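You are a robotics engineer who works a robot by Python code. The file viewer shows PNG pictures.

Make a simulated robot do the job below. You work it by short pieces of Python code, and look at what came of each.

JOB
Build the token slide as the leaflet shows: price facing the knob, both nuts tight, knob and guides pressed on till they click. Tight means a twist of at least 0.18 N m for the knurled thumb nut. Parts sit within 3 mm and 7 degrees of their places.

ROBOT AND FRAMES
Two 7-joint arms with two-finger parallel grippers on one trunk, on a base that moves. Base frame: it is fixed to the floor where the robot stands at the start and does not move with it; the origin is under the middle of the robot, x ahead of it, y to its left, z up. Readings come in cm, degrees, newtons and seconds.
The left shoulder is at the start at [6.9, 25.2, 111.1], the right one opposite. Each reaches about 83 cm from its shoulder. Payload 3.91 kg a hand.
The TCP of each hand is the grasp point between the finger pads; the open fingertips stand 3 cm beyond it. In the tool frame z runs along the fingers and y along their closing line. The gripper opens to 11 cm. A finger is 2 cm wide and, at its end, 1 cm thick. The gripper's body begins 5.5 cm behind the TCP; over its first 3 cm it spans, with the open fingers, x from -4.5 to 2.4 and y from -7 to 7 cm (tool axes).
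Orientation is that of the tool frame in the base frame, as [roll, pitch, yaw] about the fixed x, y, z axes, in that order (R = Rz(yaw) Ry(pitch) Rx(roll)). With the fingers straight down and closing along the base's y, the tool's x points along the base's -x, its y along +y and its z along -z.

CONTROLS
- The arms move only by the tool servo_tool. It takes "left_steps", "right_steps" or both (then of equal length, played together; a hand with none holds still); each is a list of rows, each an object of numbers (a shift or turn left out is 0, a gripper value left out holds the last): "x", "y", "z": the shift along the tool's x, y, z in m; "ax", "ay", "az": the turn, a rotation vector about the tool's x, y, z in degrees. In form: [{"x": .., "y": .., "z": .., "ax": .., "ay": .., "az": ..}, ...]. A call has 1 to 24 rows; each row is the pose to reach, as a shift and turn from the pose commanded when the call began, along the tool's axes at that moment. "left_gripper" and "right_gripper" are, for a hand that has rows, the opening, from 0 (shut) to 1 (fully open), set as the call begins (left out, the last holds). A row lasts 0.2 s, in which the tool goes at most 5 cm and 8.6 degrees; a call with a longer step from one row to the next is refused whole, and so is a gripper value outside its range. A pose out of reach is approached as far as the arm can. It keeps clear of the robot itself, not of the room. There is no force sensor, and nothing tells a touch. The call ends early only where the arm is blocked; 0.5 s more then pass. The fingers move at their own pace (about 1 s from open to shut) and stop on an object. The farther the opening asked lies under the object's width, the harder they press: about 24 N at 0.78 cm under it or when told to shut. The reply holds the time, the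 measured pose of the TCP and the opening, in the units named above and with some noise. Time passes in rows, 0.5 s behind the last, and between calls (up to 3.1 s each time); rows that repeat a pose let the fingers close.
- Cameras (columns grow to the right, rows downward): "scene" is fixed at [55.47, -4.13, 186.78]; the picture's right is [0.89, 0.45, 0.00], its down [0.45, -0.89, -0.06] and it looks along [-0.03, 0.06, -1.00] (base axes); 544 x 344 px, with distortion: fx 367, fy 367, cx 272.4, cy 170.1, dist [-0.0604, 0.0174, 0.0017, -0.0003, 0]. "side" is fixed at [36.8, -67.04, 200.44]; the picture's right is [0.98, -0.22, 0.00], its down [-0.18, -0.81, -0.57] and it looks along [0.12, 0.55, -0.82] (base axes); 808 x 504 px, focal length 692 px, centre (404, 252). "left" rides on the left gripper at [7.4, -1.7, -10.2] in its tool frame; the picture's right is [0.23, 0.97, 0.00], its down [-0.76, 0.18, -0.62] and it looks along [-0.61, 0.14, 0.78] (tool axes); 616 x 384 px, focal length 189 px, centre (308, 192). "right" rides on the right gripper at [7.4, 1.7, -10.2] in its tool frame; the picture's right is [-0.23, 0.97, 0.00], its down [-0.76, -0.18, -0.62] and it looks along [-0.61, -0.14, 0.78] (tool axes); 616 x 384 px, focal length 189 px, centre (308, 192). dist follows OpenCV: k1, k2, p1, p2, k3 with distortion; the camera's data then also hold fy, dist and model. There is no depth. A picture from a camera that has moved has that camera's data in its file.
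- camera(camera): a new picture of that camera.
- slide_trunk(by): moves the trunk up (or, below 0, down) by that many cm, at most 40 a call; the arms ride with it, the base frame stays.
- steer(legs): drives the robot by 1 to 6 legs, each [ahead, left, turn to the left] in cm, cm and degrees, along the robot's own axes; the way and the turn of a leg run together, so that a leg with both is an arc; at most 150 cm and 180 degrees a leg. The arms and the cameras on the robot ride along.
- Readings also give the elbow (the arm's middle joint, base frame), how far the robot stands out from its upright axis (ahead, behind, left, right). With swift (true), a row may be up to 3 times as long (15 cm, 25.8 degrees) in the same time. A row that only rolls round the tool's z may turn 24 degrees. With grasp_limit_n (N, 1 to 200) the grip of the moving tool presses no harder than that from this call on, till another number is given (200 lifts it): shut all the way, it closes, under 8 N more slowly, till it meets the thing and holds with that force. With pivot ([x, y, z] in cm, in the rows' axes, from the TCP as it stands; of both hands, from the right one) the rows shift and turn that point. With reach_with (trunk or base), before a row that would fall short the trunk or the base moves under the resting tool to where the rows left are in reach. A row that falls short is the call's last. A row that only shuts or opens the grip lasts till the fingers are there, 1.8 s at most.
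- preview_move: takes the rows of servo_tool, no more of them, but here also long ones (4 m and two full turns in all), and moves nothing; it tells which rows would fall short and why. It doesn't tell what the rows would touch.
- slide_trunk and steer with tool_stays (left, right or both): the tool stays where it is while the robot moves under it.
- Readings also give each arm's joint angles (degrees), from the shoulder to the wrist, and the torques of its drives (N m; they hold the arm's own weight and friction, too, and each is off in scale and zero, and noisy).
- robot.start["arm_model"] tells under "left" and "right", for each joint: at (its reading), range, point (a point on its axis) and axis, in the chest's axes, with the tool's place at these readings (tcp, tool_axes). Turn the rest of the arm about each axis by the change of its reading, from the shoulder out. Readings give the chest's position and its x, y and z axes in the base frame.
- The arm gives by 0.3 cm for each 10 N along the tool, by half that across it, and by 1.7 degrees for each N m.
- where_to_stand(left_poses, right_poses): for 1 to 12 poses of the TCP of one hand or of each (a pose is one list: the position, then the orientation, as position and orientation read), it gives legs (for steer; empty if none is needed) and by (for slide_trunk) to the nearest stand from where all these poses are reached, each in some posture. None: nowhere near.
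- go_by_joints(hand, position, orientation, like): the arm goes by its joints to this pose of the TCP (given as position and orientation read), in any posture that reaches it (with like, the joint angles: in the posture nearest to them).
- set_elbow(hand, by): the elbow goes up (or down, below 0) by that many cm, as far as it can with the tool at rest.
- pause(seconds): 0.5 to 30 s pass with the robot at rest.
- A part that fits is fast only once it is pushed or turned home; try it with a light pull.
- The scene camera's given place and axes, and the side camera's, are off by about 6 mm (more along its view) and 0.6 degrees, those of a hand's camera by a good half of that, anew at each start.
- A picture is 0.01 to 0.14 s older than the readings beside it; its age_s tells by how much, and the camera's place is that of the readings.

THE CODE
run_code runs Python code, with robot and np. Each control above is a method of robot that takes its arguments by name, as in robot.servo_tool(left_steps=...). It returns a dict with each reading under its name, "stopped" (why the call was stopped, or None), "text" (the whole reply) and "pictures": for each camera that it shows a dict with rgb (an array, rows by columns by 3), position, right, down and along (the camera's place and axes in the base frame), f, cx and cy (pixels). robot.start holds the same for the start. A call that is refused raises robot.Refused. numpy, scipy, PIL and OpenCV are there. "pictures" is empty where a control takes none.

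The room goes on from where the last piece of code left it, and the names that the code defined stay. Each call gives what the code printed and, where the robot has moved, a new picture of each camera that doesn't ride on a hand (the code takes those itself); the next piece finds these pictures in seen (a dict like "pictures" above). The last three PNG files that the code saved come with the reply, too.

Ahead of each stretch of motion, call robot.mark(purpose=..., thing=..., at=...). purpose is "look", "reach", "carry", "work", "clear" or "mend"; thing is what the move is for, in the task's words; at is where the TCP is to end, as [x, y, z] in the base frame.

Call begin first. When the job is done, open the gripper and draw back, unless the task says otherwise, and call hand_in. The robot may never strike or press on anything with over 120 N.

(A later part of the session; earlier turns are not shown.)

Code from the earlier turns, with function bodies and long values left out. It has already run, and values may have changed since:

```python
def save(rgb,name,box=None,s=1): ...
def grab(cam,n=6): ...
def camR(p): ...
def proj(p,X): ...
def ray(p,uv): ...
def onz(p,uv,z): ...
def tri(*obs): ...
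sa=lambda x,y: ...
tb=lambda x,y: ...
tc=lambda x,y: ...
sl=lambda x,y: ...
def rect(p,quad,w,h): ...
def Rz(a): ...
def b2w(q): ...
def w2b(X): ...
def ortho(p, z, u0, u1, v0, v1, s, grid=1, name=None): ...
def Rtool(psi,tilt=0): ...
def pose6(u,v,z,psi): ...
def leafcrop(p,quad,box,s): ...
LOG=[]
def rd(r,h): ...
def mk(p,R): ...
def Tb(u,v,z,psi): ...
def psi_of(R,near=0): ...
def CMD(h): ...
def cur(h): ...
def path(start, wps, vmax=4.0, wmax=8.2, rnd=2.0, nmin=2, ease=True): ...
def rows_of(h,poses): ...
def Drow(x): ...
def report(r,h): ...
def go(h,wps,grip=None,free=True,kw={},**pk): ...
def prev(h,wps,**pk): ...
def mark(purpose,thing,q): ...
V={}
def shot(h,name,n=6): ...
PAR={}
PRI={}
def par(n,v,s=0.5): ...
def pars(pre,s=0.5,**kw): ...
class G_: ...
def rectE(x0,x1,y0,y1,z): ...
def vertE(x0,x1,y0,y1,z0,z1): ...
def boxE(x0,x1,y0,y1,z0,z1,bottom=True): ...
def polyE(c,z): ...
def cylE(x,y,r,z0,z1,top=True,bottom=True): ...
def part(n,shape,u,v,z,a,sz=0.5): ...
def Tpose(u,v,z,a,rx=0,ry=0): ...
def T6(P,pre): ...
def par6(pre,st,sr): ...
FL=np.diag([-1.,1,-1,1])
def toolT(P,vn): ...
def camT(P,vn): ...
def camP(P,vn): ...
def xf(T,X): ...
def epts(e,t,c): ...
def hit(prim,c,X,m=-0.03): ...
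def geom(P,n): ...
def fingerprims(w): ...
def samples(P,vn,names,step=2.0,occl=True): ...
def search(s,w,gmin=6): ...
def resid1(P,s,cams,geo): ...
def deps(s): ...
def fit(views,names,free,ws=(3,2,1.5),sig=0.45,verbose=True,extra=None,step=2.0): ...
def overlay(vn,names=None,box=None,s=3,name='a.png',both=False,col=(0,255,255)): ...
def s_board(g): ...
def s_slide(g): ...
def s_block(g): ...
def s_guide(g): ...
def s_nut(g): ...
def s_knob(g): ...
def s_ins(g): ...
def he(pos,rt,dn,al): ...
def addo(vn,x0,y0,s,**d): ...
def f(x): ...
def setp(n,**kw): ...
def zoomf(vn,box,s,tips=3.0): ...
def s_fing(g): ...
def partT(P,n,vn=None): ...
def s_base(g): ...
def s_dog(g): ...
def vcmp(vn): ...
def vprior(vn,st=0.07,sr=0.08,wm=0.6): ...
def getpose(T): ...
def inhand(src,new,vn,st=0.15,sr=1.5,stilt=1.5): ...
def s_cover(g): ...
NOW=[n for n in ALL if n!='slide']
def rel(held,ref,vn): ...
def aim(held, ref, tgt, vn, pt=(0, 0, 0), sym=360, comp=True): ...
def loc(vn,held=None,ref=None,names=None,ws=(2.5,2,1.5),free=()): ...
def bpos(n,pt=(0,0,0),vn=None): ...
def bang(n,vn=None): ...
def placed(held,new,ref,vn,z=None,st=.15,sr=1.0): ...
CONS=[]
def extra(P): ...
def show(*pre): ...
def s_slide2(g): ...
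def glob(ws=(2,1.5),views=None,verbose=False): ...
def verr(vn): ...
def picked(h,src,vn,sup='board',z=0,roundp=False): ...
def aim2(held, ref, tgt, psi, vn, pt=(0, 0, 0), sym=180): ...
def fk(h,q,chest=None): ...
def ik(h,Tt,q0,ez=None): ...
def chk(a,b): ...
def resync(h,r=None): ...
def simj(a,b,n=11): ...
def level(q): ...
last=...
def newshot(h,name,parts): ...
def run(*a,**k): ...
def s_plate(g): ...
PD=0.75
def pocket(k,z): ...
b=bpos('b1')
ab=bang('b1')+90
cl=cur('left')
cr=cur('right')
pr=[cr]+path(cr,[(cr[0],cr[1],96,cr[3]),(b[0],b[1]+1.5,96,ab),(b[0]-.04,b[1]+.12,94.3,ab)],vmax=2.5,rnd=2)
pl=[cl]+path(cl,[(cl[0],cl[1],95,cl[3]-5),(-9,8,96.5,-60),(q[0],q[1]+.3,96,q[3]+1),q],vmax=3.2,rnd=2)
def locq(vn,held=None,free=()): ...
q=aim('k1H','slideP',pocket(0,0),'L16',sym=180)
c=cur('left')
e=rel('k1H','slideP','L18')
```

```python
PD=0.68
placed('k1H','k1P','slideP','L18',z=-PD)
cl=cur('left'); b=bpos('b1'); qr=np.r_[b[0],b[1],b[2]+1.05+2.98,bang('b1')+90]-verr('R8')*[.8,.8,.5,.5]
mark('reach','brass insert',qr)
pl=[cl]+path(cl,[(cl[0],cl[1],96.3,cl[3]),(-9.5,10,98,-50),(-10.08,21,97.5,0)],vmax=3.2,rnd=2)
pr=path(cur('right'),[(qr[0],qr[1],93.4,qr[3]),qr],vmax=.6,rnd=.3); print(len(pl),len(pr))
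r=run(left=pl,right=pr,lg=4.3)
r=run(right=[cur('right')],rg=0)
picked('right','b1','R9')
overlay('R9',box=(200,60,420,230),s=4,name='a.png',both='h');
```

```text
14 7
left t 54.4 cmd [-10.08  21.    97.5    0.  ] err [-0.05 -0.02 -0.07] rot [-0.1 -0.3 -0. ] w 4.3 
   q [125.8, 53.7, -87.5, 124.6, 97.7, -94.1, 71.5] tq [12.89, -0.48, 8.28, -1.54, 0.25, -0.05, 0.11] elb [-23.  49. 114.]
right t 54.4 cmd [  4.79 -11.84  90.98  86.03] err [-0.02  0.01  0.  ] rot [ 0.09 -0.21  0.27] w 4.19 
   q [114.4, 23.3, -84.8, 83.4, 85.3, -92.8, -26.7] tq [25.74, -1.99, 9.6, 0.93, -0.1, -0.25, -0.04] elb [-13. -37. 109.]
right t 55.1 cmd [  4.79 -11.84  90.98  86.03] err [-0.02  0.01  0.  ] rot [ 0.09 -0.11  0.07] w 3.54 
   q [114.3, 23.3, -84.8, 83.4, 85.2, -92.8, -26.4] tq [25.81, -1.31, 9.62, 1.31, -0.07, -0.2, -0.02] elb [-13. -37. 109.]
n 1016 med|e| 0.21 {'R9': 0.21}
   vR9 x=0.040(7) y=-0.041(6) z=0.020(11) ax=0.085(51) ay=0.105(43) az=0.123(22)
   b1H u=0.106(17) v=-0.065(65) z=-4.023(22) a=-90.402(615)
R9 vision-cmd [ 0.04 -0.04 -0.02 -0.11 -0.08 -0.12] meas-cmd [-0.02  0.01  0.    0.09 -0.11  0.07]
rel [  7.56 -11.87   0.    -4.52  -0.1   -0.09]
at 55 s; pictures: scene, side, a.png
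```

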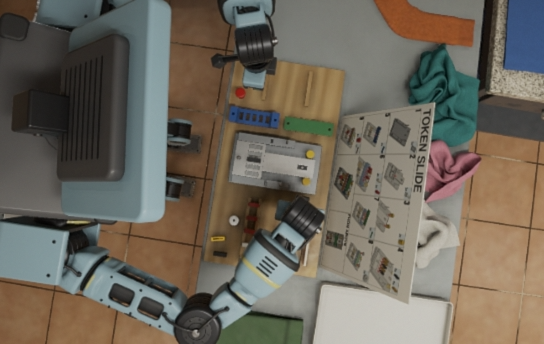

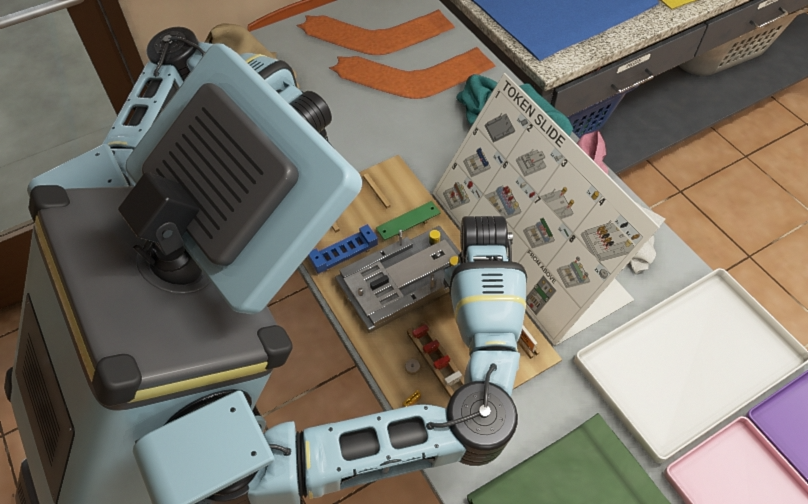

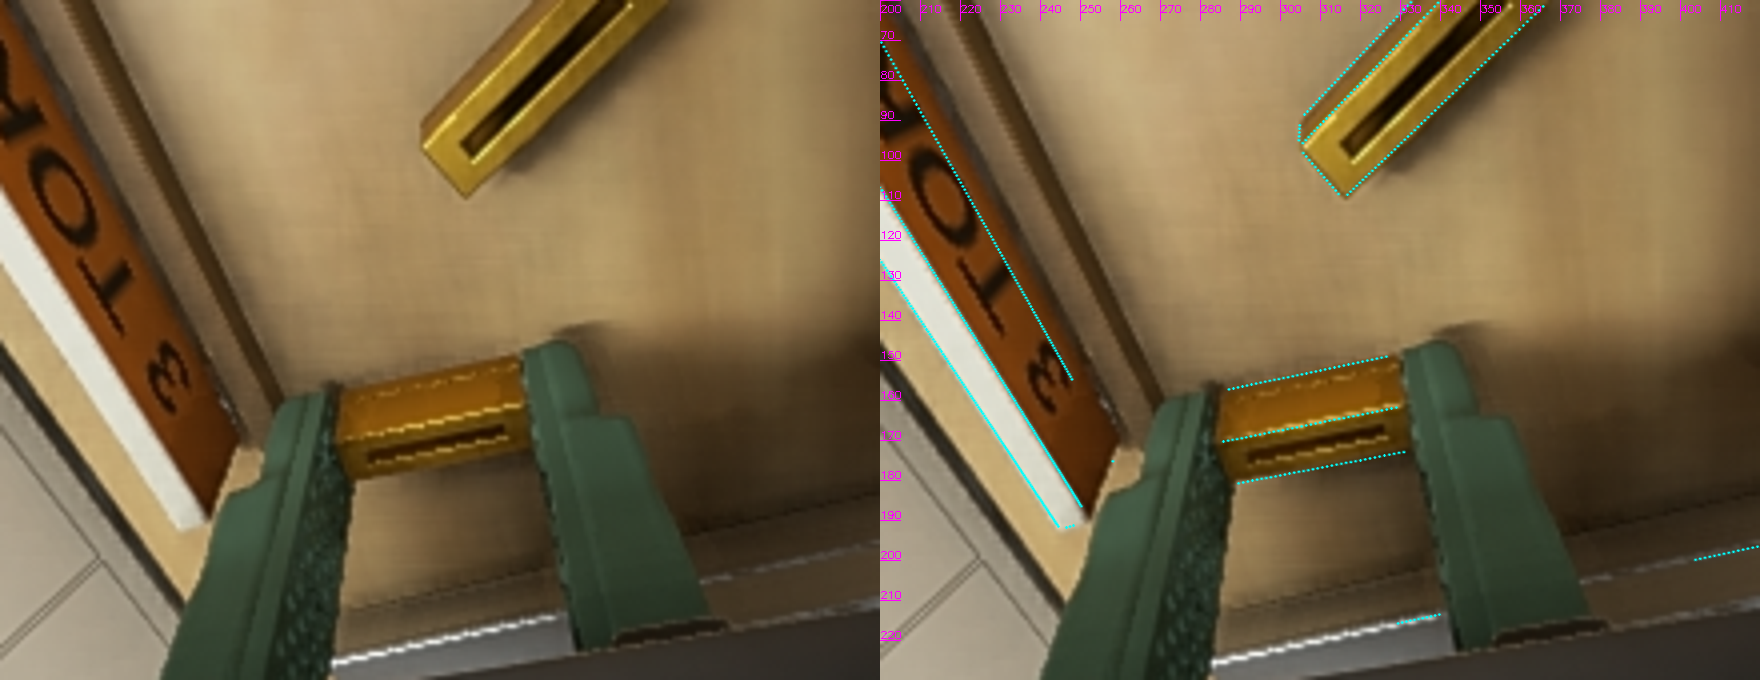

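```python
def pdist(pr,X):
    if pr[0]=='B':
        lo=np.array(pr[1:7:2]); hi=np.array(pr[2:7:2]); d=np.maximum(lo-X,X-hi)
    else:
        d=np.stack([np.hypot(X[:,0]-pr[1],X[:,1]-pr[2])-pr[3],np.maximum(pr[4]-X[:,2],X[:,2]-pr[5])],1)
    return np.linalg.norm(np.maximum(d,0),axis=1)+np.minimum(d.max(1),0)
def boxpts(x0,x1,y0,y1,z0,z1,s=.5):
    g=[np.linspace(a,b,max(2,int(np.ceil((b-a)/s))+1)) for a,b in((x0,x1),(y0,y1),(z0,z1))]; return np.stack(np.meshgrid(*g),-1).reshape(-1,3)
def clear(h,ps,w,held=None,skip=(),tail=0):
    pts=[]
    for s in (1,-1):
        for t,z0,z1 in ((1.0,-3,-.8),(1.6,-.8,3),(2.2,3,5.5)): pts.append(boxpts(-1,1,*sorted([s*w/2,s*(w/2+t)]),z0,z1))
    pts.append(boxpts(-2.4,4.5,-7,7,5.5,6,1.)); nf=sum(len(x) for x in pts)
    if held:
        g=G_(PAR,held)
        for pr in geom(PAR,held)[1]:
            bx=pr[1:] if pr[0]=='B' else (pr[1]-pr[3]*.8,pr[1]+pr[3]*.8,pr[2]-pr[3]*.8,pr[2]+pr[3]*.8,pr[4],pr[5]); pts.append(xf(Tpose(g.u,g.v,g.z,g.a),boxpts(*bx)))
    pts=np.vstack(pts); Q=np.array([cur(h)]+list(ps)); Q=np.array([Q[i]+(Q[i+1]-Q[i])*t for i in range(len(Q)-1) for t in(.25,.5,.75,1)])
    X=np.vstack([xf(Tb(*q)@FL,pts) for q in Q]); out={}
    for n in NOW:
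        if n in skip or n=='board': continue
        Xl=xf(np.linalg.inv(partT(PAR,n)),X); prs=list(geom(PAR,n)[1])
        if n=='base': prs+=[('C',0,s*5.7,.3,5,6.0) for s in(1,-1)]
        d=np.min([pdist(pr,Xl) for pr in prs],0)
        if d.min()<1.2: out[n]=(round(float(d.min()),2),int(d.argmin()//len(pts)//4))
    print('clearance',out,'rows',len(ps)); return min([v[0] for v in out.values()]+[9])
def picked(h,src,vn,sup='board',z=0,roundp=False):
    hd=src+'H'
    if src in NOW: NOW.remove(src)
    newshot(h,vn,NOW+[hd]); inhand(src,hd,vn,stilt=1e-3); PAR[hd+'.rx']=PAR[hd+'.ry']=0.; PRI[hd+'.rx']=PRI[hd+'.ry']=(0,1e-3); par(hd+'.v',0,.02)
    if roundp: PRI[hd+'.a']=(PAR[hd+'.a'],1e-3)
    CONS.append((hd,sup,vn,z))
    fit([vn],NOW+[hd],['v'+vn,hd],ws=(2.5,2,1.5),extra=extra,verbose=False); show(hd); print(vn,'verr',verr(vn),'rel',rel(hd,sup,vn))
par('b1H.v',0,.02)
q=aim2('b1H','slideP',pocket(2,.45),90,'R9'); q[:3]+=[-.03,.08,0]; print(q); c=cur('right')
ps=path(c,[(c[0],c[1],95.3,c[3]),(-7,-10,97,q[3]),(q[0],q[1]-.3,96.6,q[3]),q],vmax=3.5,rnd=2.5)
if clear('right',ps,3.55,'b1H')>.15:
    mark('carry','brass insert',q); run(right=ps)
    newshot('right','R10',NOW+['b1H']); locq('R10'); print(rel('b1H','slideP','R10'),pocket(2,0))
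    overlay('R10',box=(100,0,616,240),s=3.1,name='a.png');overlay('R10',box=(240,90,380,220),s=6,name='b.png',both='h');
```

```text
[-8.4   3.59 94.44 90.25]
clearance {'base': (0.62, 9), 'slideP': (0.45, 9), 'plate': (0.47, 0)} rows 10
right t 57.6 cmd [-8.4   3.59 94.44 90.25] err [-0.1  -0.09  0.11] rot [-0.   -0.   -0.05] w 3.54 
   q [117.7, 6.1, -84.5, 96.2, 89.3, -95.6, -0.4] tq [22.5, -0.92, 9.97, 0.59, -0.17, -0.14, -0.07] elb [-11. -27. 111.]
R10 verr [-0.05 -0.06  0.18  0.01]
[-13.04   3.6    0.63   0.01  -0.04  -0.11] (-12.964604542277838, 3.584643908808087, 0, 0)
at 58 s; pictures: scene, side, a.png, b.png
```

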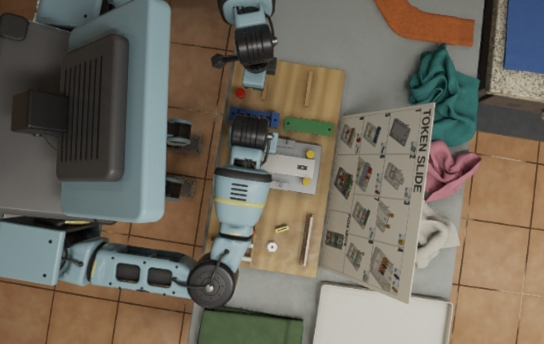

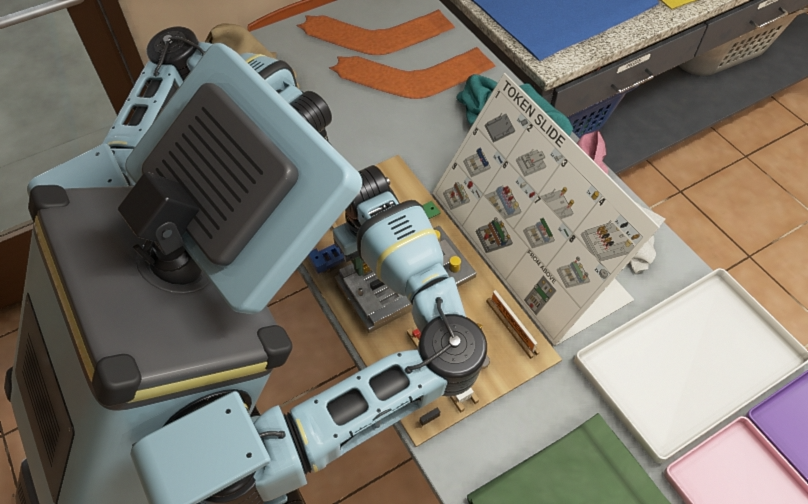

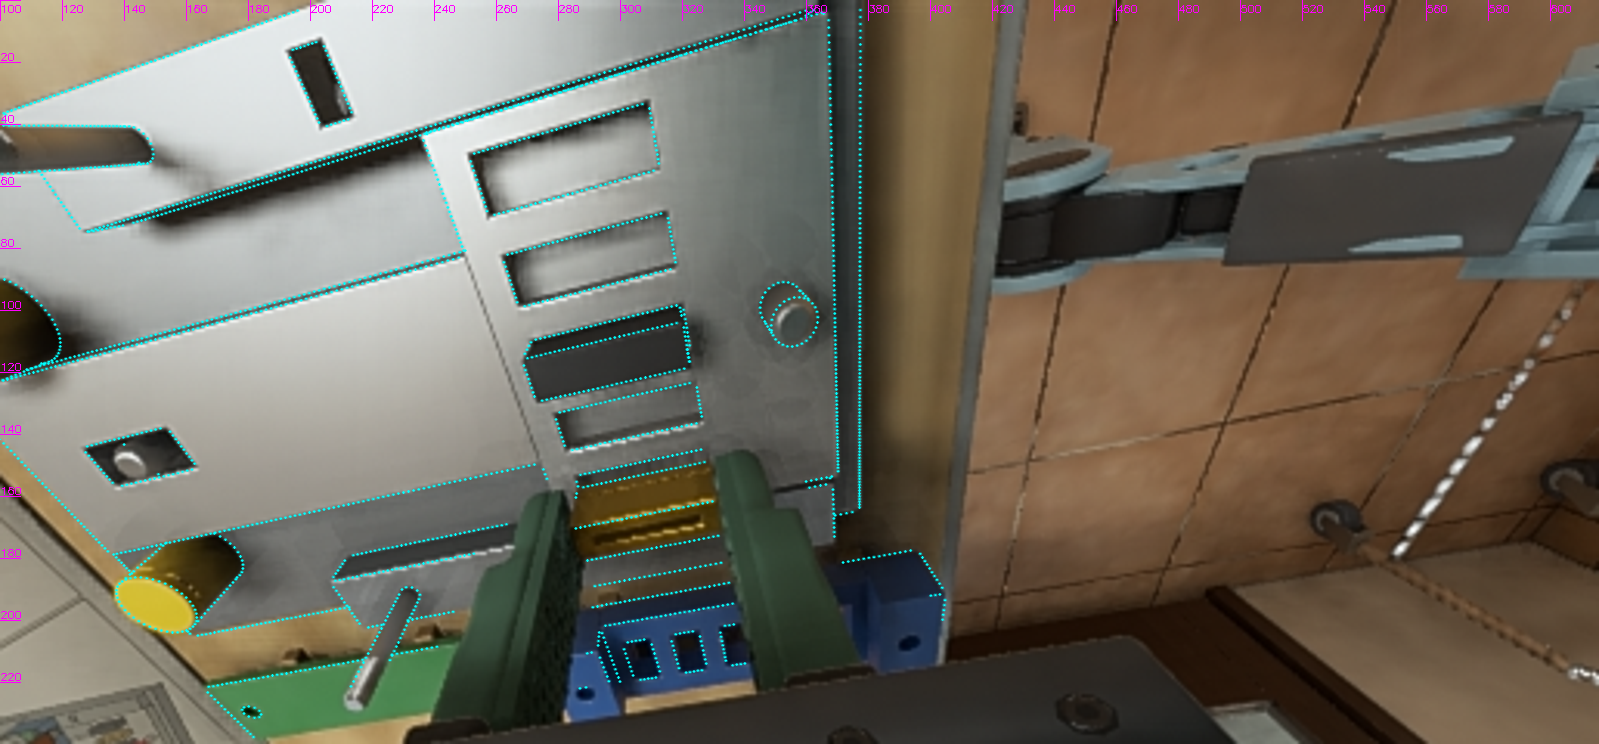

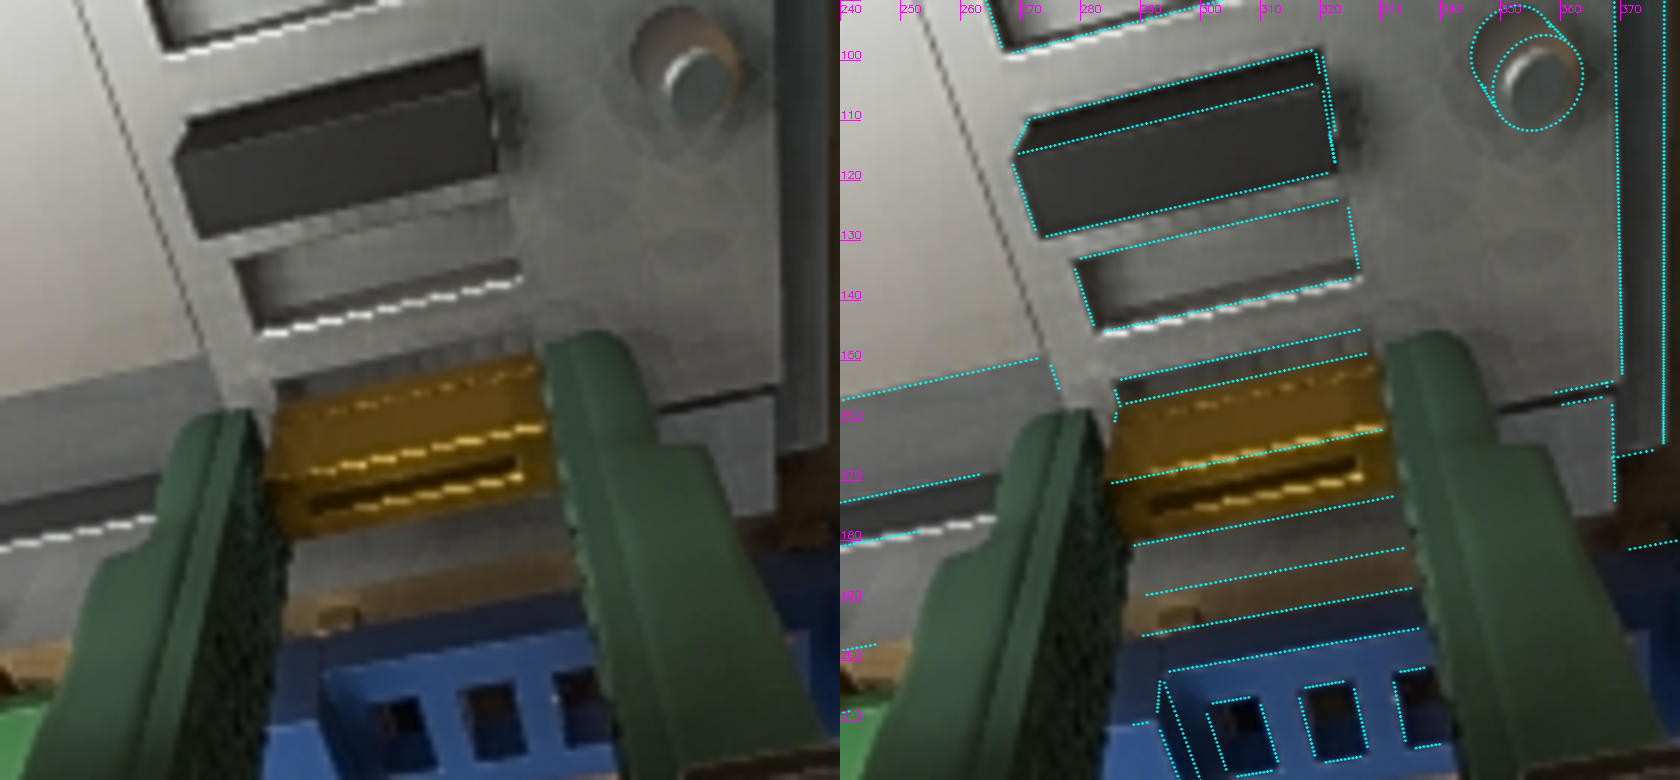

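```python
ZE={'left':-.08,'right':.04}
def insert(h,held,ref,tgt,vn,vn2,thing,over=.08,sym=180,vmax=.4,gain=1.0):
    q=aim(held,ref,tgt,vn,sym=sym); c=cur(h); q[:2]=c[:2]+(q[:2]-c[:2])*gain; q[2]+=verr(vn)[2]-ZE[h]-over
    mark('carry',thing,q)
    ps=[np.r_[q[:2],c[2]-.08,q[3]]]; ps+=path(ps[0],[q],vmax=vmax)
    run(**{h:ps},free=False); newshot(h,vn2,NOW+[held]); locq(vn2); e=rel(held,ref,vn2); print('rel',e,'tgt',np.round(tgt[:3],2)); return e
e=insert('right','b1H','slideP',pocket(2,-PD),'R10','R11','brass insert')
overlay('R11',box=(240,90,380,220),s=6,name='b.png',both='h');
```

```text
right t 58.9 cmd [-8.32  3.58 93.19 90.24] err [-0.07 -0.01  0.12] rot [-0.   -0.   -0.04] w 3.54 
   q [116.6, 6.1, -85.3, 96.2, 88.1, -94.8, -0.6] tq [22.32, -1.62, 9.86, 0.97, -0.32, -0.17, -0.04] elb [-11. -27. 110.]
R11 verr [-0.03 -0.02  0.16 -0.01]
rel [-12.94   3.63  -0.64  -0.02  -0.02  -0.12] tgt [-12.96   3.58  -0.68]
at 59 s; pictures: scene, side, b.png
```

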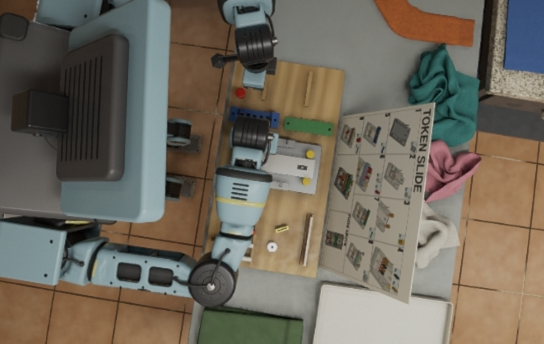

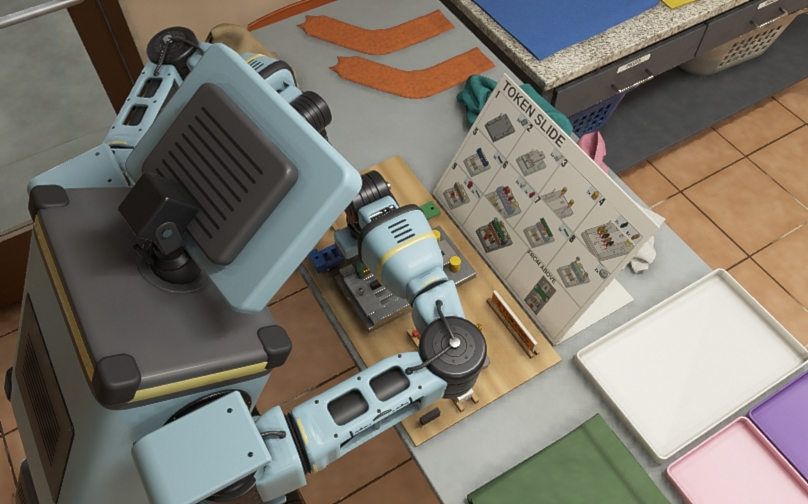

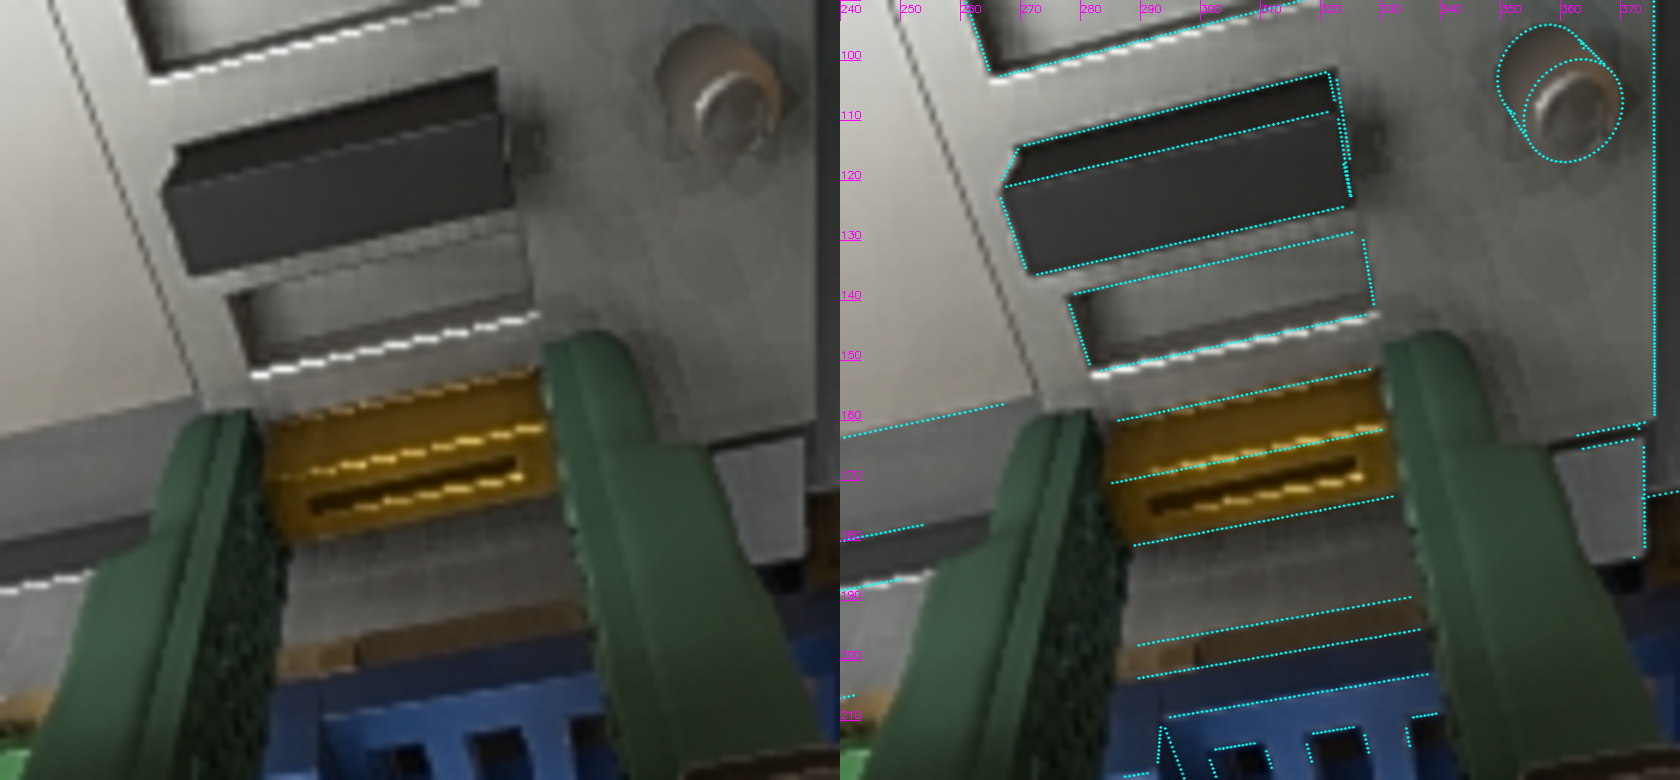

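```python
placed('b1H','b1P','slideP','R11',z=-PD)
def fetch(h,src,q,vias,w,thing,vn,vmax=3.5,minc=.15,hov=2.6,skip=(),**pk):
    c=cur(h); q=np.array(q,float)
    ps=[c]+path(c,vias+[(q[0],q[1],q[2]+hov+1.5,q[3]),(q[0],q[1],q[2]+hov-1,q[3])],vmax=vmax,rnd=2.,ease=False)
    ps.insert(1,c+(ps[1]-c)*.4)
    ps+=[q+[0,0,.5,0],q]
    if clear(h,ps,w,skip=skip)<minc: raise RuntimeError('too close')
    mark('reach',thing,q); run(**{h:ps,h[0]+'g':w}); run(**{h:[cur(h)],h[0]+'g':0},quiet=True); print('w',last[h+'_gripper_width'])
    picked(h,src,vn,**pk)
def insq(n,near):
    b=bpos(n); a=bang(n)+90; a+=180*np.round((near-a)/180); return np.r_[b[0],b[1],b[2]+1.05+2.98-.04,a]
c=cur('right')
fetch('right','b2',insq('b2',90),[(c[0],c[1],96,c[3]),(-6.5,-10,96,103)],4.4,'brass insert','R12')
overlay('R12',box=(200,60,420,230),s=4,name='a.png',both='h');
```

```text
clearance {'base': (0.16, 0), 'b2': (0.42, 11), 'slideP': (0.22, 0), 'b1P': (0.35, 1)} rows 13
right t 62.2 cmd [  1.79 -17.01  90.92 115.86] err [-0.05  0.12 -0.11] rot [ 0.22 -0.23 -0.16] w 4.35 
   q [113.2, 33.7, -84.0, 95.1, 85.5, -92.9, -54.9] tq [23.94, -1.62, 9.87, 1.0, -0.21, -0.19, 0.06] elb [-16. -42. 108.]
w 3.55
b2H {'u': -0.029, 'v': -0.002, 'z': -3.912, 'a': -89.828}
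R12 verr [ 0.05  0.12 -0.08 -0.21] rel [  4.52 -16.99   0.    25.8    0.02  -0.24]
at 63 s; pictures: scene, side, a.png
```

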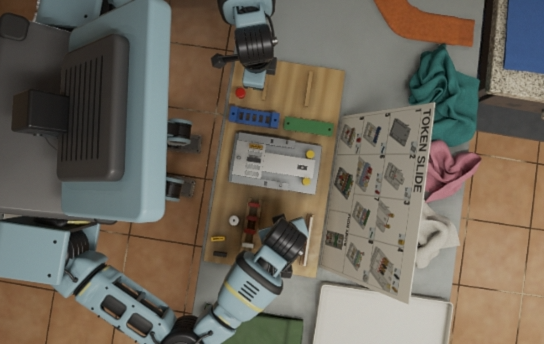

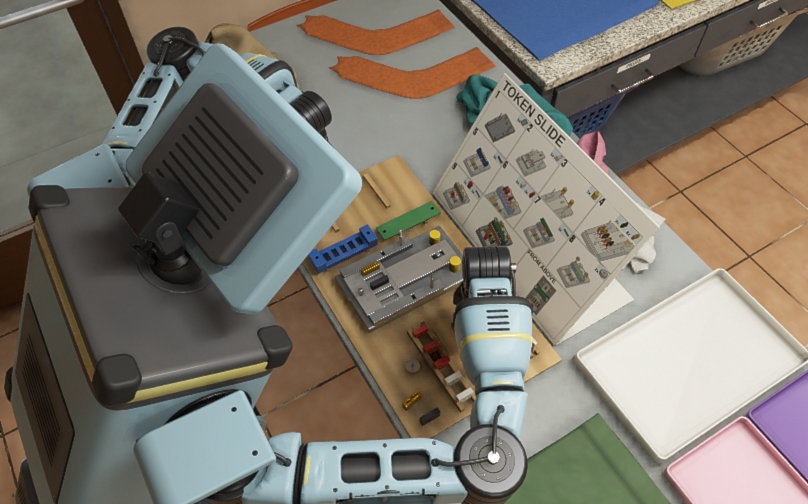

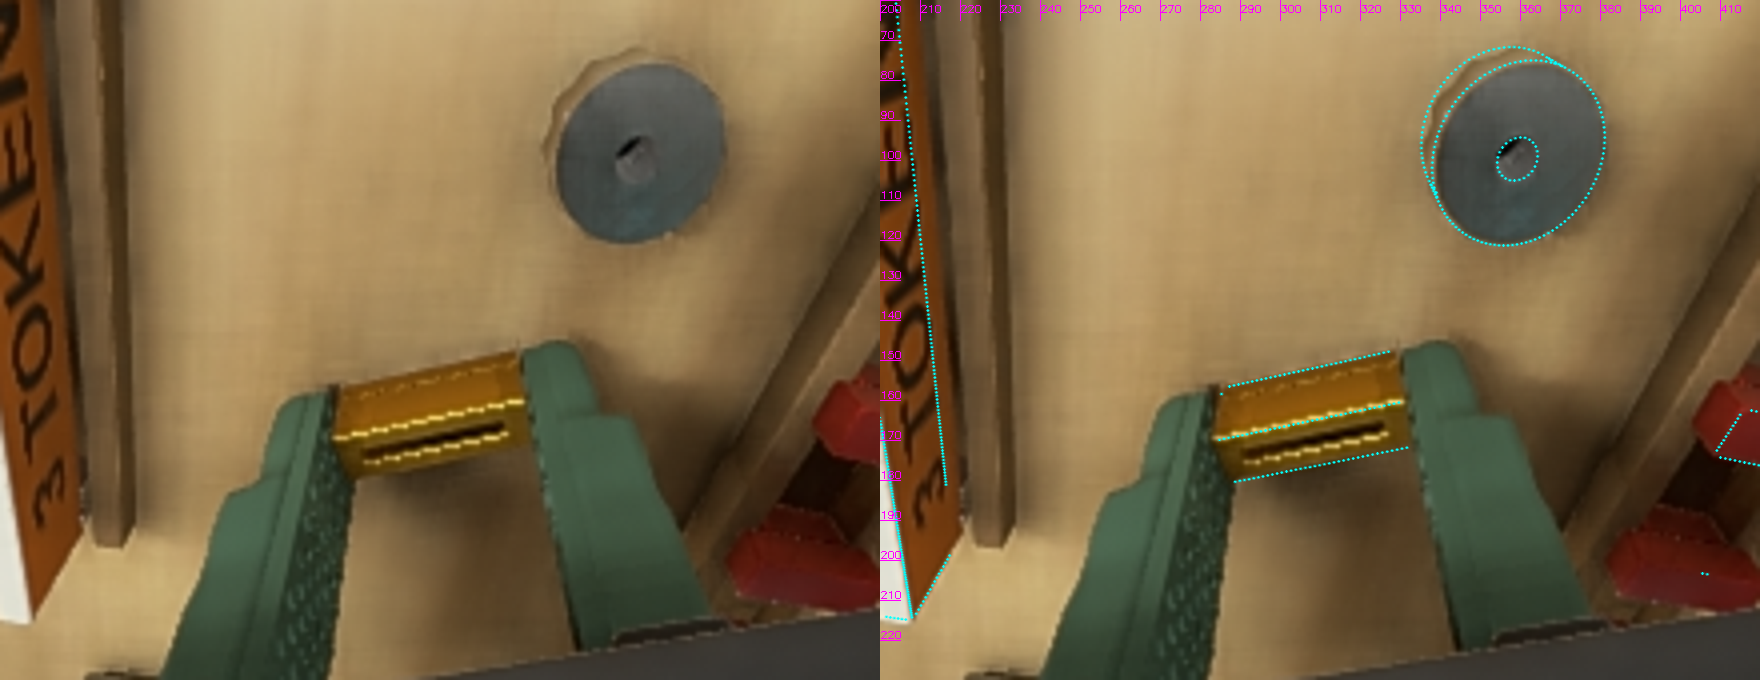

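```python
def carry_ins(name,k,vias,vn0,vn1,vn2,thing):
    hd=name+'H'; q=aim2(hd,'slideP',pocket(k,.45),90,vn0); q[:3]+=[.03,.05,-.05]; c=cur('right')
    ps=path(c,[(c[0],c[1],95,c[3])]+vias+[(q[0],q[1]-.2,96.7,q[3]),q],vmax=3.5,rnd=2.)
    if clear('right',ps,3.55,hd)<.15: raise RuntimeError('too close')
    mark('carry',thing,q); run(right=ps)
    newshot('right',vn1,NOW+[hd]); locq(vn1); e=rel(hd,'slideP',vn1); print(e,np.round(pocket(k,0),2))
    if np.abs(e[:2]-pocket(k,0)[:2]).max()>.25 or e[2]<.15: raise RuntimeError('look first')
    e=insert('right',hd,'slideP',pocket(k,-PD),vn1,vn2,thing,over=.1)
    save(np.hstack([overlay(n,box=(240,90,380,220),s=6,name=None) for n in (vn1,vn2)]),'a.png'); return e
e=carry_ins('b2',1,[(-7,-10,97,100)],'R12','R13','R14','brass insert')
```

```text
clearance {'slideP': (0.4, 9), 'k1P': (0.41, 9), 'b1P': (0.28, 9)} rows 10
right t 65.3 cmd [-8.34  1.91 94.28 89.68] err [ 0.25 -0.3   0.02] rot [-0.2  -0.2   0.12] w 3.54 
   q [116.8, 9.2, -84.7, 98.6, 88.6, -95.4, -0.7] tq [23.23, -1.17, 10.25, 1.07, -0.03, -0.22, -0.01] elb [-12. -29. 111.]
R13 verr [ 0.24 -0.21 -0.02  0.07]
[-12.68   1.62   0.38   0.07  -0.09  -0.21] [-12.96   1.79   0.     0.  ]
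Traceback (most recent call last):
  File "code53", line 11, in <module>
    e=carry_ins('b2',1,[(-7,-10,97,100)],'R12','R13','R14','brass insert')
  File "code53", line 8, in carry_ins
    if np.abs(e[:2]-pocket(k,0)[:2]).max()>.25 or e[2]<.15: raise RuntimeError('look first')
                                                            ^^^^^^^^^^^^^^^^^^^^^^^^^^^^^^^^
RuntimeError: look first
at 65 s; pictures: scene, side
```

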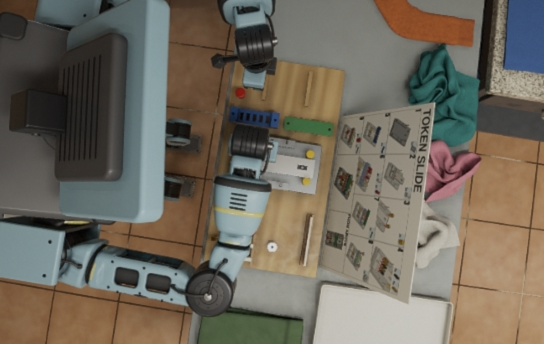

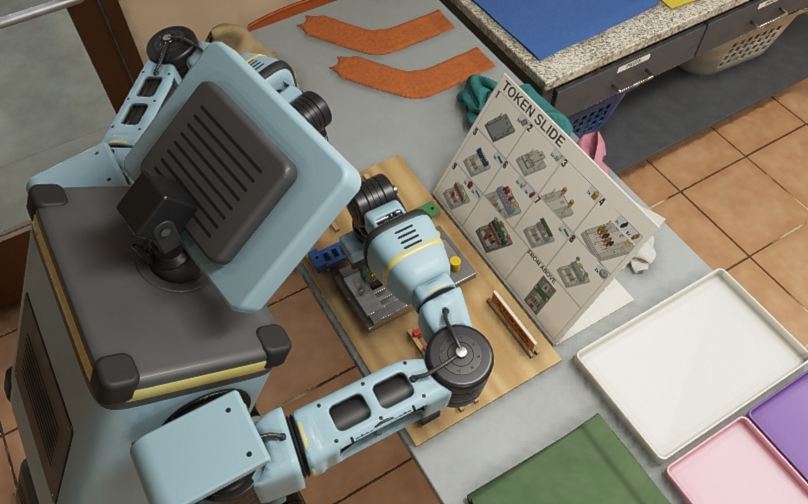

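```python
newshot('right','R13b',NOW+['b2H']); locq('R13b'); print(rel('b2H','slideP','R13b'))
save(np.hstack([overlay(n,box=(240,90,380,220),s=6,name=None) for n in ('R13','R13b')]),'a.png')
print([ (x['t']) for x in LOG[-8:]])
```

```text
R13b verr [ 0.24 -0.21 -0.02  0.06]
[-12.68   1.62   0.38   0.07  -0.09  -0.21]
[51.1, 54.4, 55.1, 57.6, 58.9, 62.2, 62.8, 65.3]
at 65 s; pictures: a.png
```

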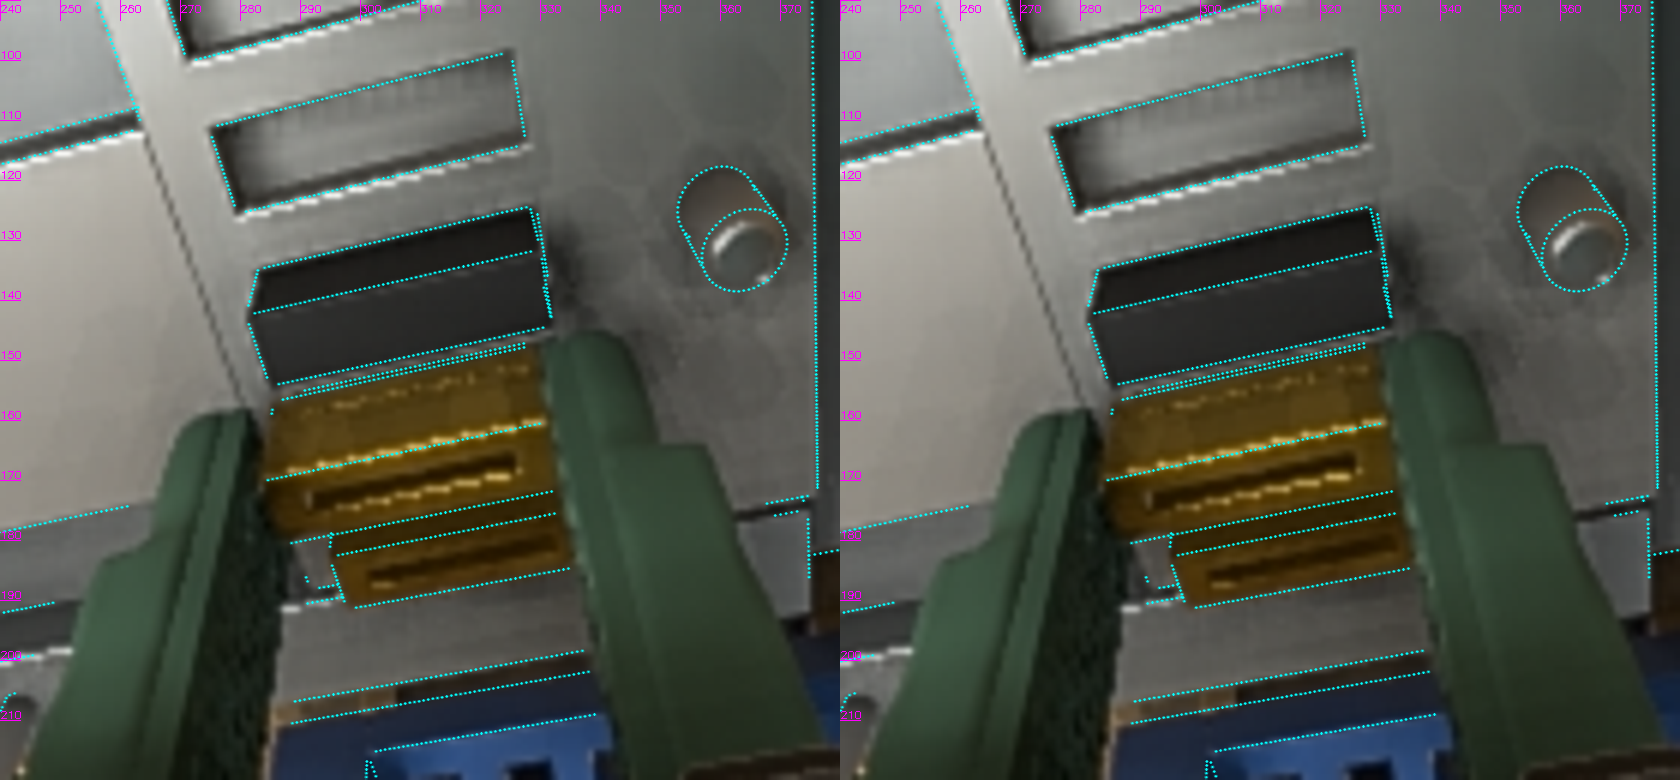

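```python
def trim(h,held,ref,tgt,vn,vn2,thing,gain=.5,sym=180,bias=None):
    bias=np.array(bias if bias is not None else {'left':[-.08,-.1,-.08],'right':[0,-.05,.04]}[h])
    q=aim(held,ref,tgt,vn,sym=sym); ev=verr(vn)[:3]; q[:3]+=(ev-bias)*(1-gain); c=cur(h)
    mark('carry',thing,q); run(**{h:[c+(q-c)*[.8,.8,.4,.8],q]},free=False)
    newshot(h,vn2,NOW+[held]); locq(vn2); e=rel(held,ref,vn2); print('rel',e,'tgt',np.round(tgt[:3],2)); return e
e=trim('right','b2H','slideP',pocket(1,.2),'R13','R13c','brass insert')
if np.abs(e[:2]-pocket(1,0)[:2]).max()<.18:
    e=insert('right','b2H','slideP',pocket(1,-PD),'R13c','R14','brass insert',over=.1,vmax=.35)
    save(np.hstack([overlay(n,box=(240,90,380,220),s=6,name=None) for n in ('R13c','R14')]),'a.png')
```

```text
right t 66.1 cmd [-8.51  1.99 94.07 89.61] err [ 0.08 -0.1  -0.01] rot [-0.2  -0.2   0.19] w 3.54 
   q [116.6, 9.0, -84.8, 98.9, 88.5, -95.3, -0.2] tq [22.51, -2.06, 10.06, 0.98, -0.13, -0.15, -0.01] elb [-12. -29. 110.]
R13c verr [ 0.13 -0.11  0.03  0.15]
rel [-12.95   1.81   0.22   0.08  -0.09  -0.23] tgt [-12.96   1.79   0.2 ]
right t 67.2 cmd [-8.52  1.97 93.06 89.53] err [0.08 0.03 0.21] rot [-0.1  -0.4   0.27] w 3.54 
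   q [115.8, 9.0, -85.4, 99.2, 87.4, -94.7, 0.0] tq [19.3, -2.32, 8.2, 1.19, 0.53, -0.09, -0.1] elb [-12. -29. 110.]
R14 verr [ 0.09 -0.04  0.2   0.19]
rel [-13.     1.87  -0.62   0.04  -0.03  -0.38] tgt [-12.96   1.79  -0.68]
at 67 s; pictures: scene, side, a.png
```

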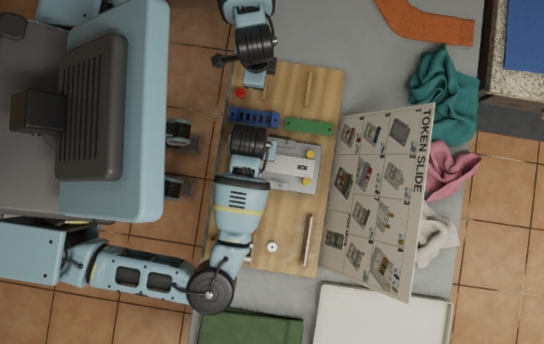

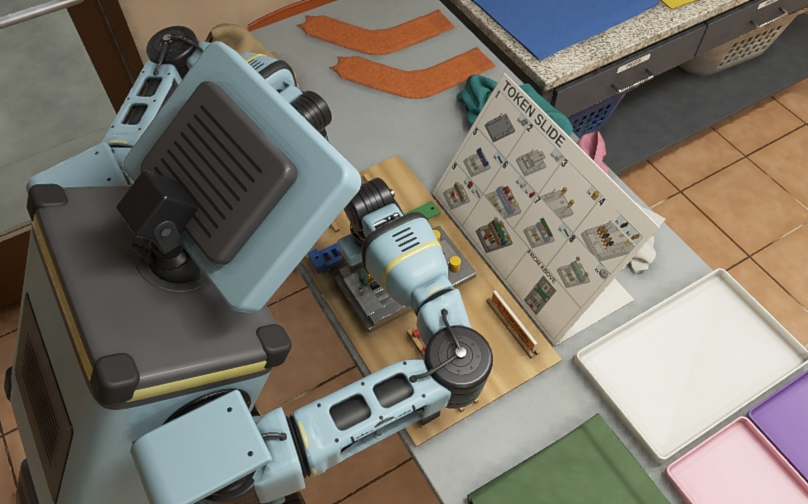

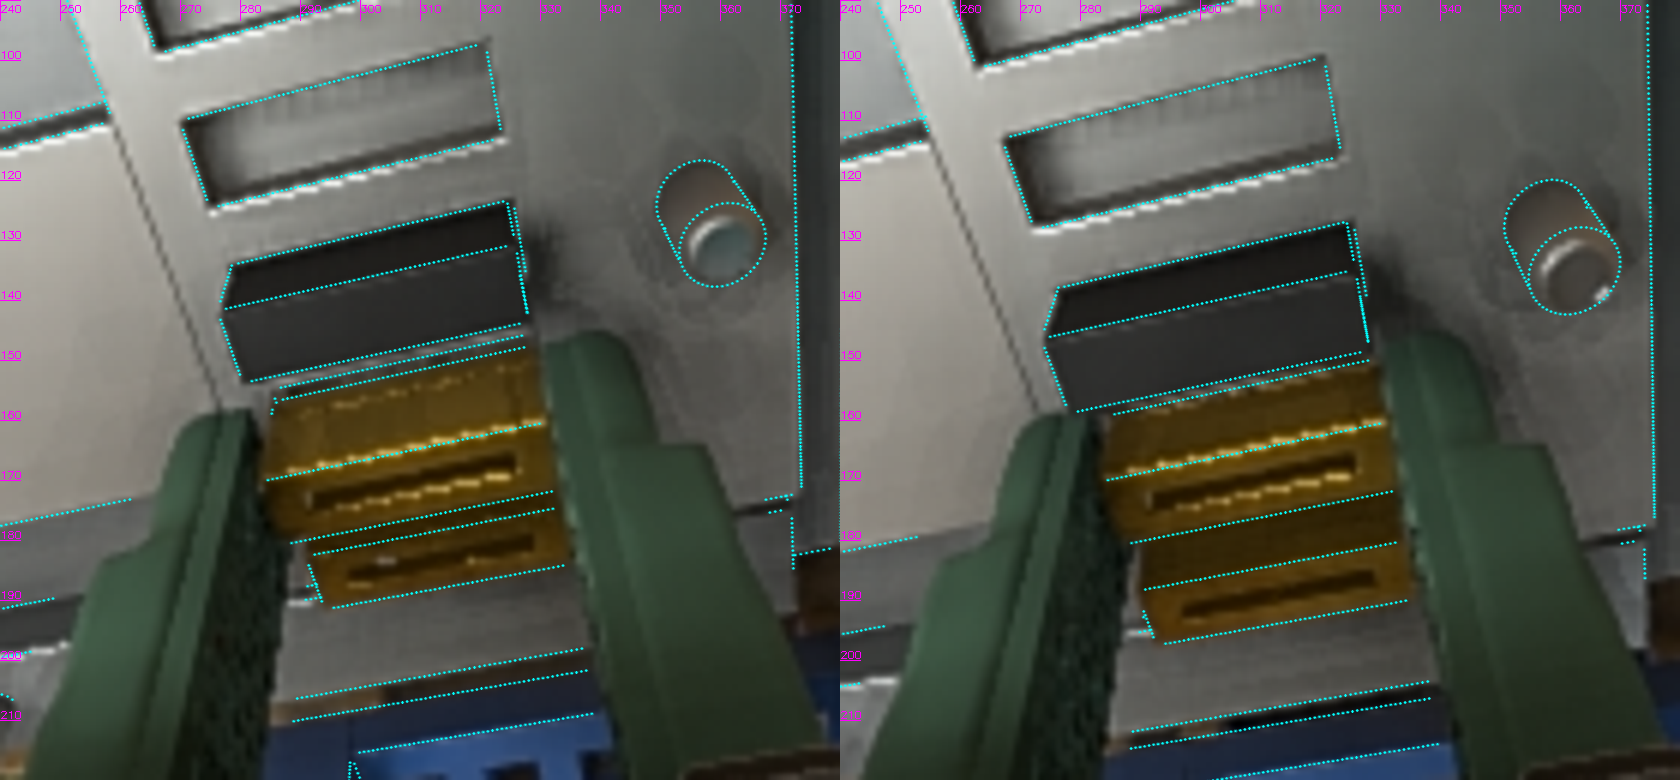

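```python
placed('b2H','b2P','slideP','R14',z=-PD)
BIAS={'left':np.array([-.08,-.1,-.08]),'right':np.array([0.02,-.04,.04])}
def insert(h,held,ref,tgt,vn,vn2,thing,over=.08,sym=180,vmax=.4,gain=.65,pt=(0,0,0)):
    q=aim(held,ref,tgt,vn,sym=sym,pt=pt); c=cur(h); ev=verr(vn)[:3]; q[:2]+=((ev-BIAS[h])*(1-gain))[:2]; q[2]+=ev[2]-BIAS[h][2]-over
    mark('carry',thing,q)
    ps=[np.r_[q[:2],c[2]-.08,q[3]]]; ps+=path(ps[0],[q],vmax=vmax)
    run(**{h:ps},free=False); newshot(h,vn2,NOW+[held]); locq(vn2); e=rel(held,ref,vn2); print('rel',e,'tgt',np.round(tgt[:3],2)); return e
def carry_path(c,q,lift,vias,ztop,vmax=3.5):
    ps=path(c,[(c[0],c[1],lift,c[3])]+vias+[(q[0],q[1],ztop,q[3]),(q[0],q[1],q[2]+1.5,q[3])],vmax=vmax,rnd=1.6,ease=False)
    ps.insert(0,c+(ps[0]-c)*.4)
    return ps+[q+[0,0,dz,0] for dz in (.8,.35,.1,0)]
def carry_ins(name,k,vias,vn0,vn1,vn2,thing):
    hd=name+'H'; q=aim2(hd,'slideP',pocket(k,.4),90,vn0); q[:3]-=BIAS['right']; c=cur('right')
    ps=carry_path(c,q,95,vias,97)
    if clear('right',ps,3.55,hd)<.2: raise RuntimeError('too close')
    mark('carry',thing,q); run(right=ps)
    newshot('right',vn1,NOW+[hd]); locq(vn1); e=rel(hd,'slideP',vn1); print(e,np.round(pocket(k,0),2))
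    if e[2]<.12 or np.abs(e[:2]-pocket(k,0)[:2]).max()>.4: raise RuntimeError('look first')
    if np.abs(e[:2]-pocket(k,0)[:2]).max()>.17:
        e=trim('right',hd,'slideP',pocket(k,.2),vn1,vn1+'c',thing); vn1+='c'
    e=insert('right',hd,'slideP',pocket(k,-PD),vn1,vn2,thing,over=.06)
    save(np.hstack([overlay(n,box=(240,90,380,220),s=6,name=None) for n in (vn1,vn2)]),'a.png'); return e
c=cur('right')
fetch('right','b3',insq('b3',90),[(c[0],c[1],96,c[3]),(-11,-10,96.5,95)],4.4,'brass insert','R15')
overlay('R15',box=(200,60,420,230),s=4,name='b.png',both='h');
assert 3.4<last['right_gripper_width']<3.65
e=carry_ins('b3',-1,[],'R15','R16','R17','brass insert')
```

```text
clearance {'b3': (0.42, 11), 'slideP': (0.09, 0), 'k1P': (0.2, 1), 'b1P': (0.34, 0), 'b2P': (0.23, 1)} rows 13
Traceback (most recent call last):
  File "code56", line 25, in <module>
    fetch('right','b3',insq('b3',90),[(c[0],c[1],96,c[3]),(-11,-10,96.5,95)],4.4,'brass insert','R15')
    ~~~~~^^^^^^^^^^^^^^^^^^^^^^^^^^^^^^^^^^^^^^^^^^^^^^^^^^^^^^^^^^^^^^^^^^^^^^^^^^^^^^^^^^^^^^^^^^^^^
  File "code52", line 8, in fetch
    if clear(h,ps,w,skip=skip)<minc: raise RuntimeError('too close')
                                     ^^^^^^^^^^^^^^^^^^^^^^^^^^^^^^^
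RuntimeError: too close
at 67 s; pictures: none, as the robot has not moved
```

```python
_clear=clear
def clear(h,ps,w,held=None,skip=()):
    ps=list(ps); c=cur(h)
    k=next((i for i,p in enumerate(ps) if np.linalg.norm((np.array(p)-c)[:3])>.3),0)
    global cur
    c0=cur; start=np.array(ps[k]); cur=lambda hh:start
    try: return _clear(h,ps[k:],w,held,skip)
    finally: cur=c0
```

```text
Traceback (most recent call last):
  File "code57", line 6
SyntaxError: name 'cur' is used prior to global declaration
at 67 s; pictures: none, as the robot has not moved
```

```python
def clear(h,ps,w,held=None,skip=()):
    pts=[]
    for s in (1,-1):
        for t,z0,z1 in ((1.0,-3,-.8),(1.6,-.8,3),(2.2,3,5.5)): pts.append(boxpts(-1,1,*sorted([s*w/2,s*(w/2+t)]),z0,z1))
    pts.append(boxpts(-2.4,4.5,-7,7,5.5,6,1.))
    if held:
        g=G_(PAR,held)
        for pr in geom(PAR,held)[1]:
            bx=pr[1:] if pr[0]=='B' else (pr[1]-pr[3]*.8,pr[1]+pr[3]*.8,pr[2]-pr[3]*.8,pr[2]+pr[3]*.8,pr[4],pr[5]); pts.append(xf(Tpose(g.u,g.v,g.z,g.a),boxpts(*bx)))
    pts=np.vstack(pts); c=cur(h); Q=np.array([c]+list(ps)); Q=[(i,Q[i]+(Q[i+1]-Q[i])*t) for i in range(len(Q)-1) for t in(.25,.5,.75,1)]
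    Q=[(i,q) for i,q in Q if np.linalg.norm((q-c)[:3])>.35] or Q
    X=np.vstack([xf(Tb(*q)@FL,pts) for i,q in Q]); out={}
    for n in NOW:
        if n in skip or n=='board': continue
        Xl=xf(np.linalg.inv(partT(PAR,n)),X); prs=list(geom(PAR,n)[1])
        if n=='base': prs+=[('C',0,s*5.7,.3,5,6.0) for s in(1,-1)]
        d=np.min([pdist(pr,Xl) for pr in prs],0)
        if d.min()<1.2: out[n]=(round(float(d.min()),2),Q[int(d.argmin()//len(pts))][0])
    print('clearance',out,'rows',len(ps)); return min([v[0] for v in out.values()]+[9])
c=cur('right')
fetch('right','b3',insq('b3',90),[(c[0],c[1],96.6,c[3]),(-11,-10,96.5,95)],4.5,'brass insert','R15')
overlay('R15',box=(200,60,420,230),s=4,name='b.png',both='h');
assert 3.4<last['right_gripper_width']<3.65
e=carry_ins('b3',-1,[],'R15','R16','R17','brass insert')
```

```text
clearance {'b3': (0.47, 11), 'slideP': (0.44, 1), 'k1P': (0.35, 1), 'b1P': (0.43, 1), 'b2P': (0.31, 1)} rows 13
right t 70.5 cmd [-14.71 -22.02  90.93 101.76] err [-0.03  0.15 -0.12] rot [-0.18 -0.14  0.04] w 4.44 
   q [111.8, 54.3, -83.7, 134.4, 87.0, -93.3, -22.3] tq [16.4, -1.04, 8.3, 1.0, -0.19, -0.26, 0.03] elb [-23. -51. 108.]
w 3.56
b3H {'u': 0.064, 'v': -0.001, 'z': -4.017, 'a': -90.714}
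R15 verr [0.09 0.01 0.03 0.25] rel [-11.99 -22.03   0.    11.28  -0.09   0.04]
clearance {'slideP': (0.36, 12), 'k1P': (0.29, 12)} rows 13
right t 74.0 cmd [-8.4  -1.78 94.35 90.57] err [ 0.05 -0.1  -0.06] rot [ 0.1  -0.2   0.23] w 3.55 
   q [116.5, 15.4, -84.1, 104.4, 89.0, -95.5, -2.2] tq [22.13, -1.08, 9.83, 0.99, -0.2, -0.12, 0.01] elb [-12. -32. 110.]
R16 verr [ 0.08 -0.02 -0.05  0.1 ]
[-12.89  -1.76   0.31   0.1    0.21  -0.16] [-12.96  -1.79   0.     0.  ]
right t 75.2 cmd [-8.45 -1.81 93.21 90.46] err [0.03 0.06 0.06] rot [ 0.3  -0.3  -0.16] w 3.55 
   q [115.5, 15.5, -84.7, 104.6, 87.9, -94.8, -1.5] tq [22.27, -1.88, 9.27, 0.66, -0.18, -0.35, -0.08] elb [-12. -32. 110.]
R17 verr [ 0.05  0.03  0.1  -0.26]
rel [-12.97  -1.73  -0.68  -0.36   0.3   -0.24] tgt [-12.96  -1.79  -0.68]
at 75 s; pictures: scene, side, b.png, a.png
```

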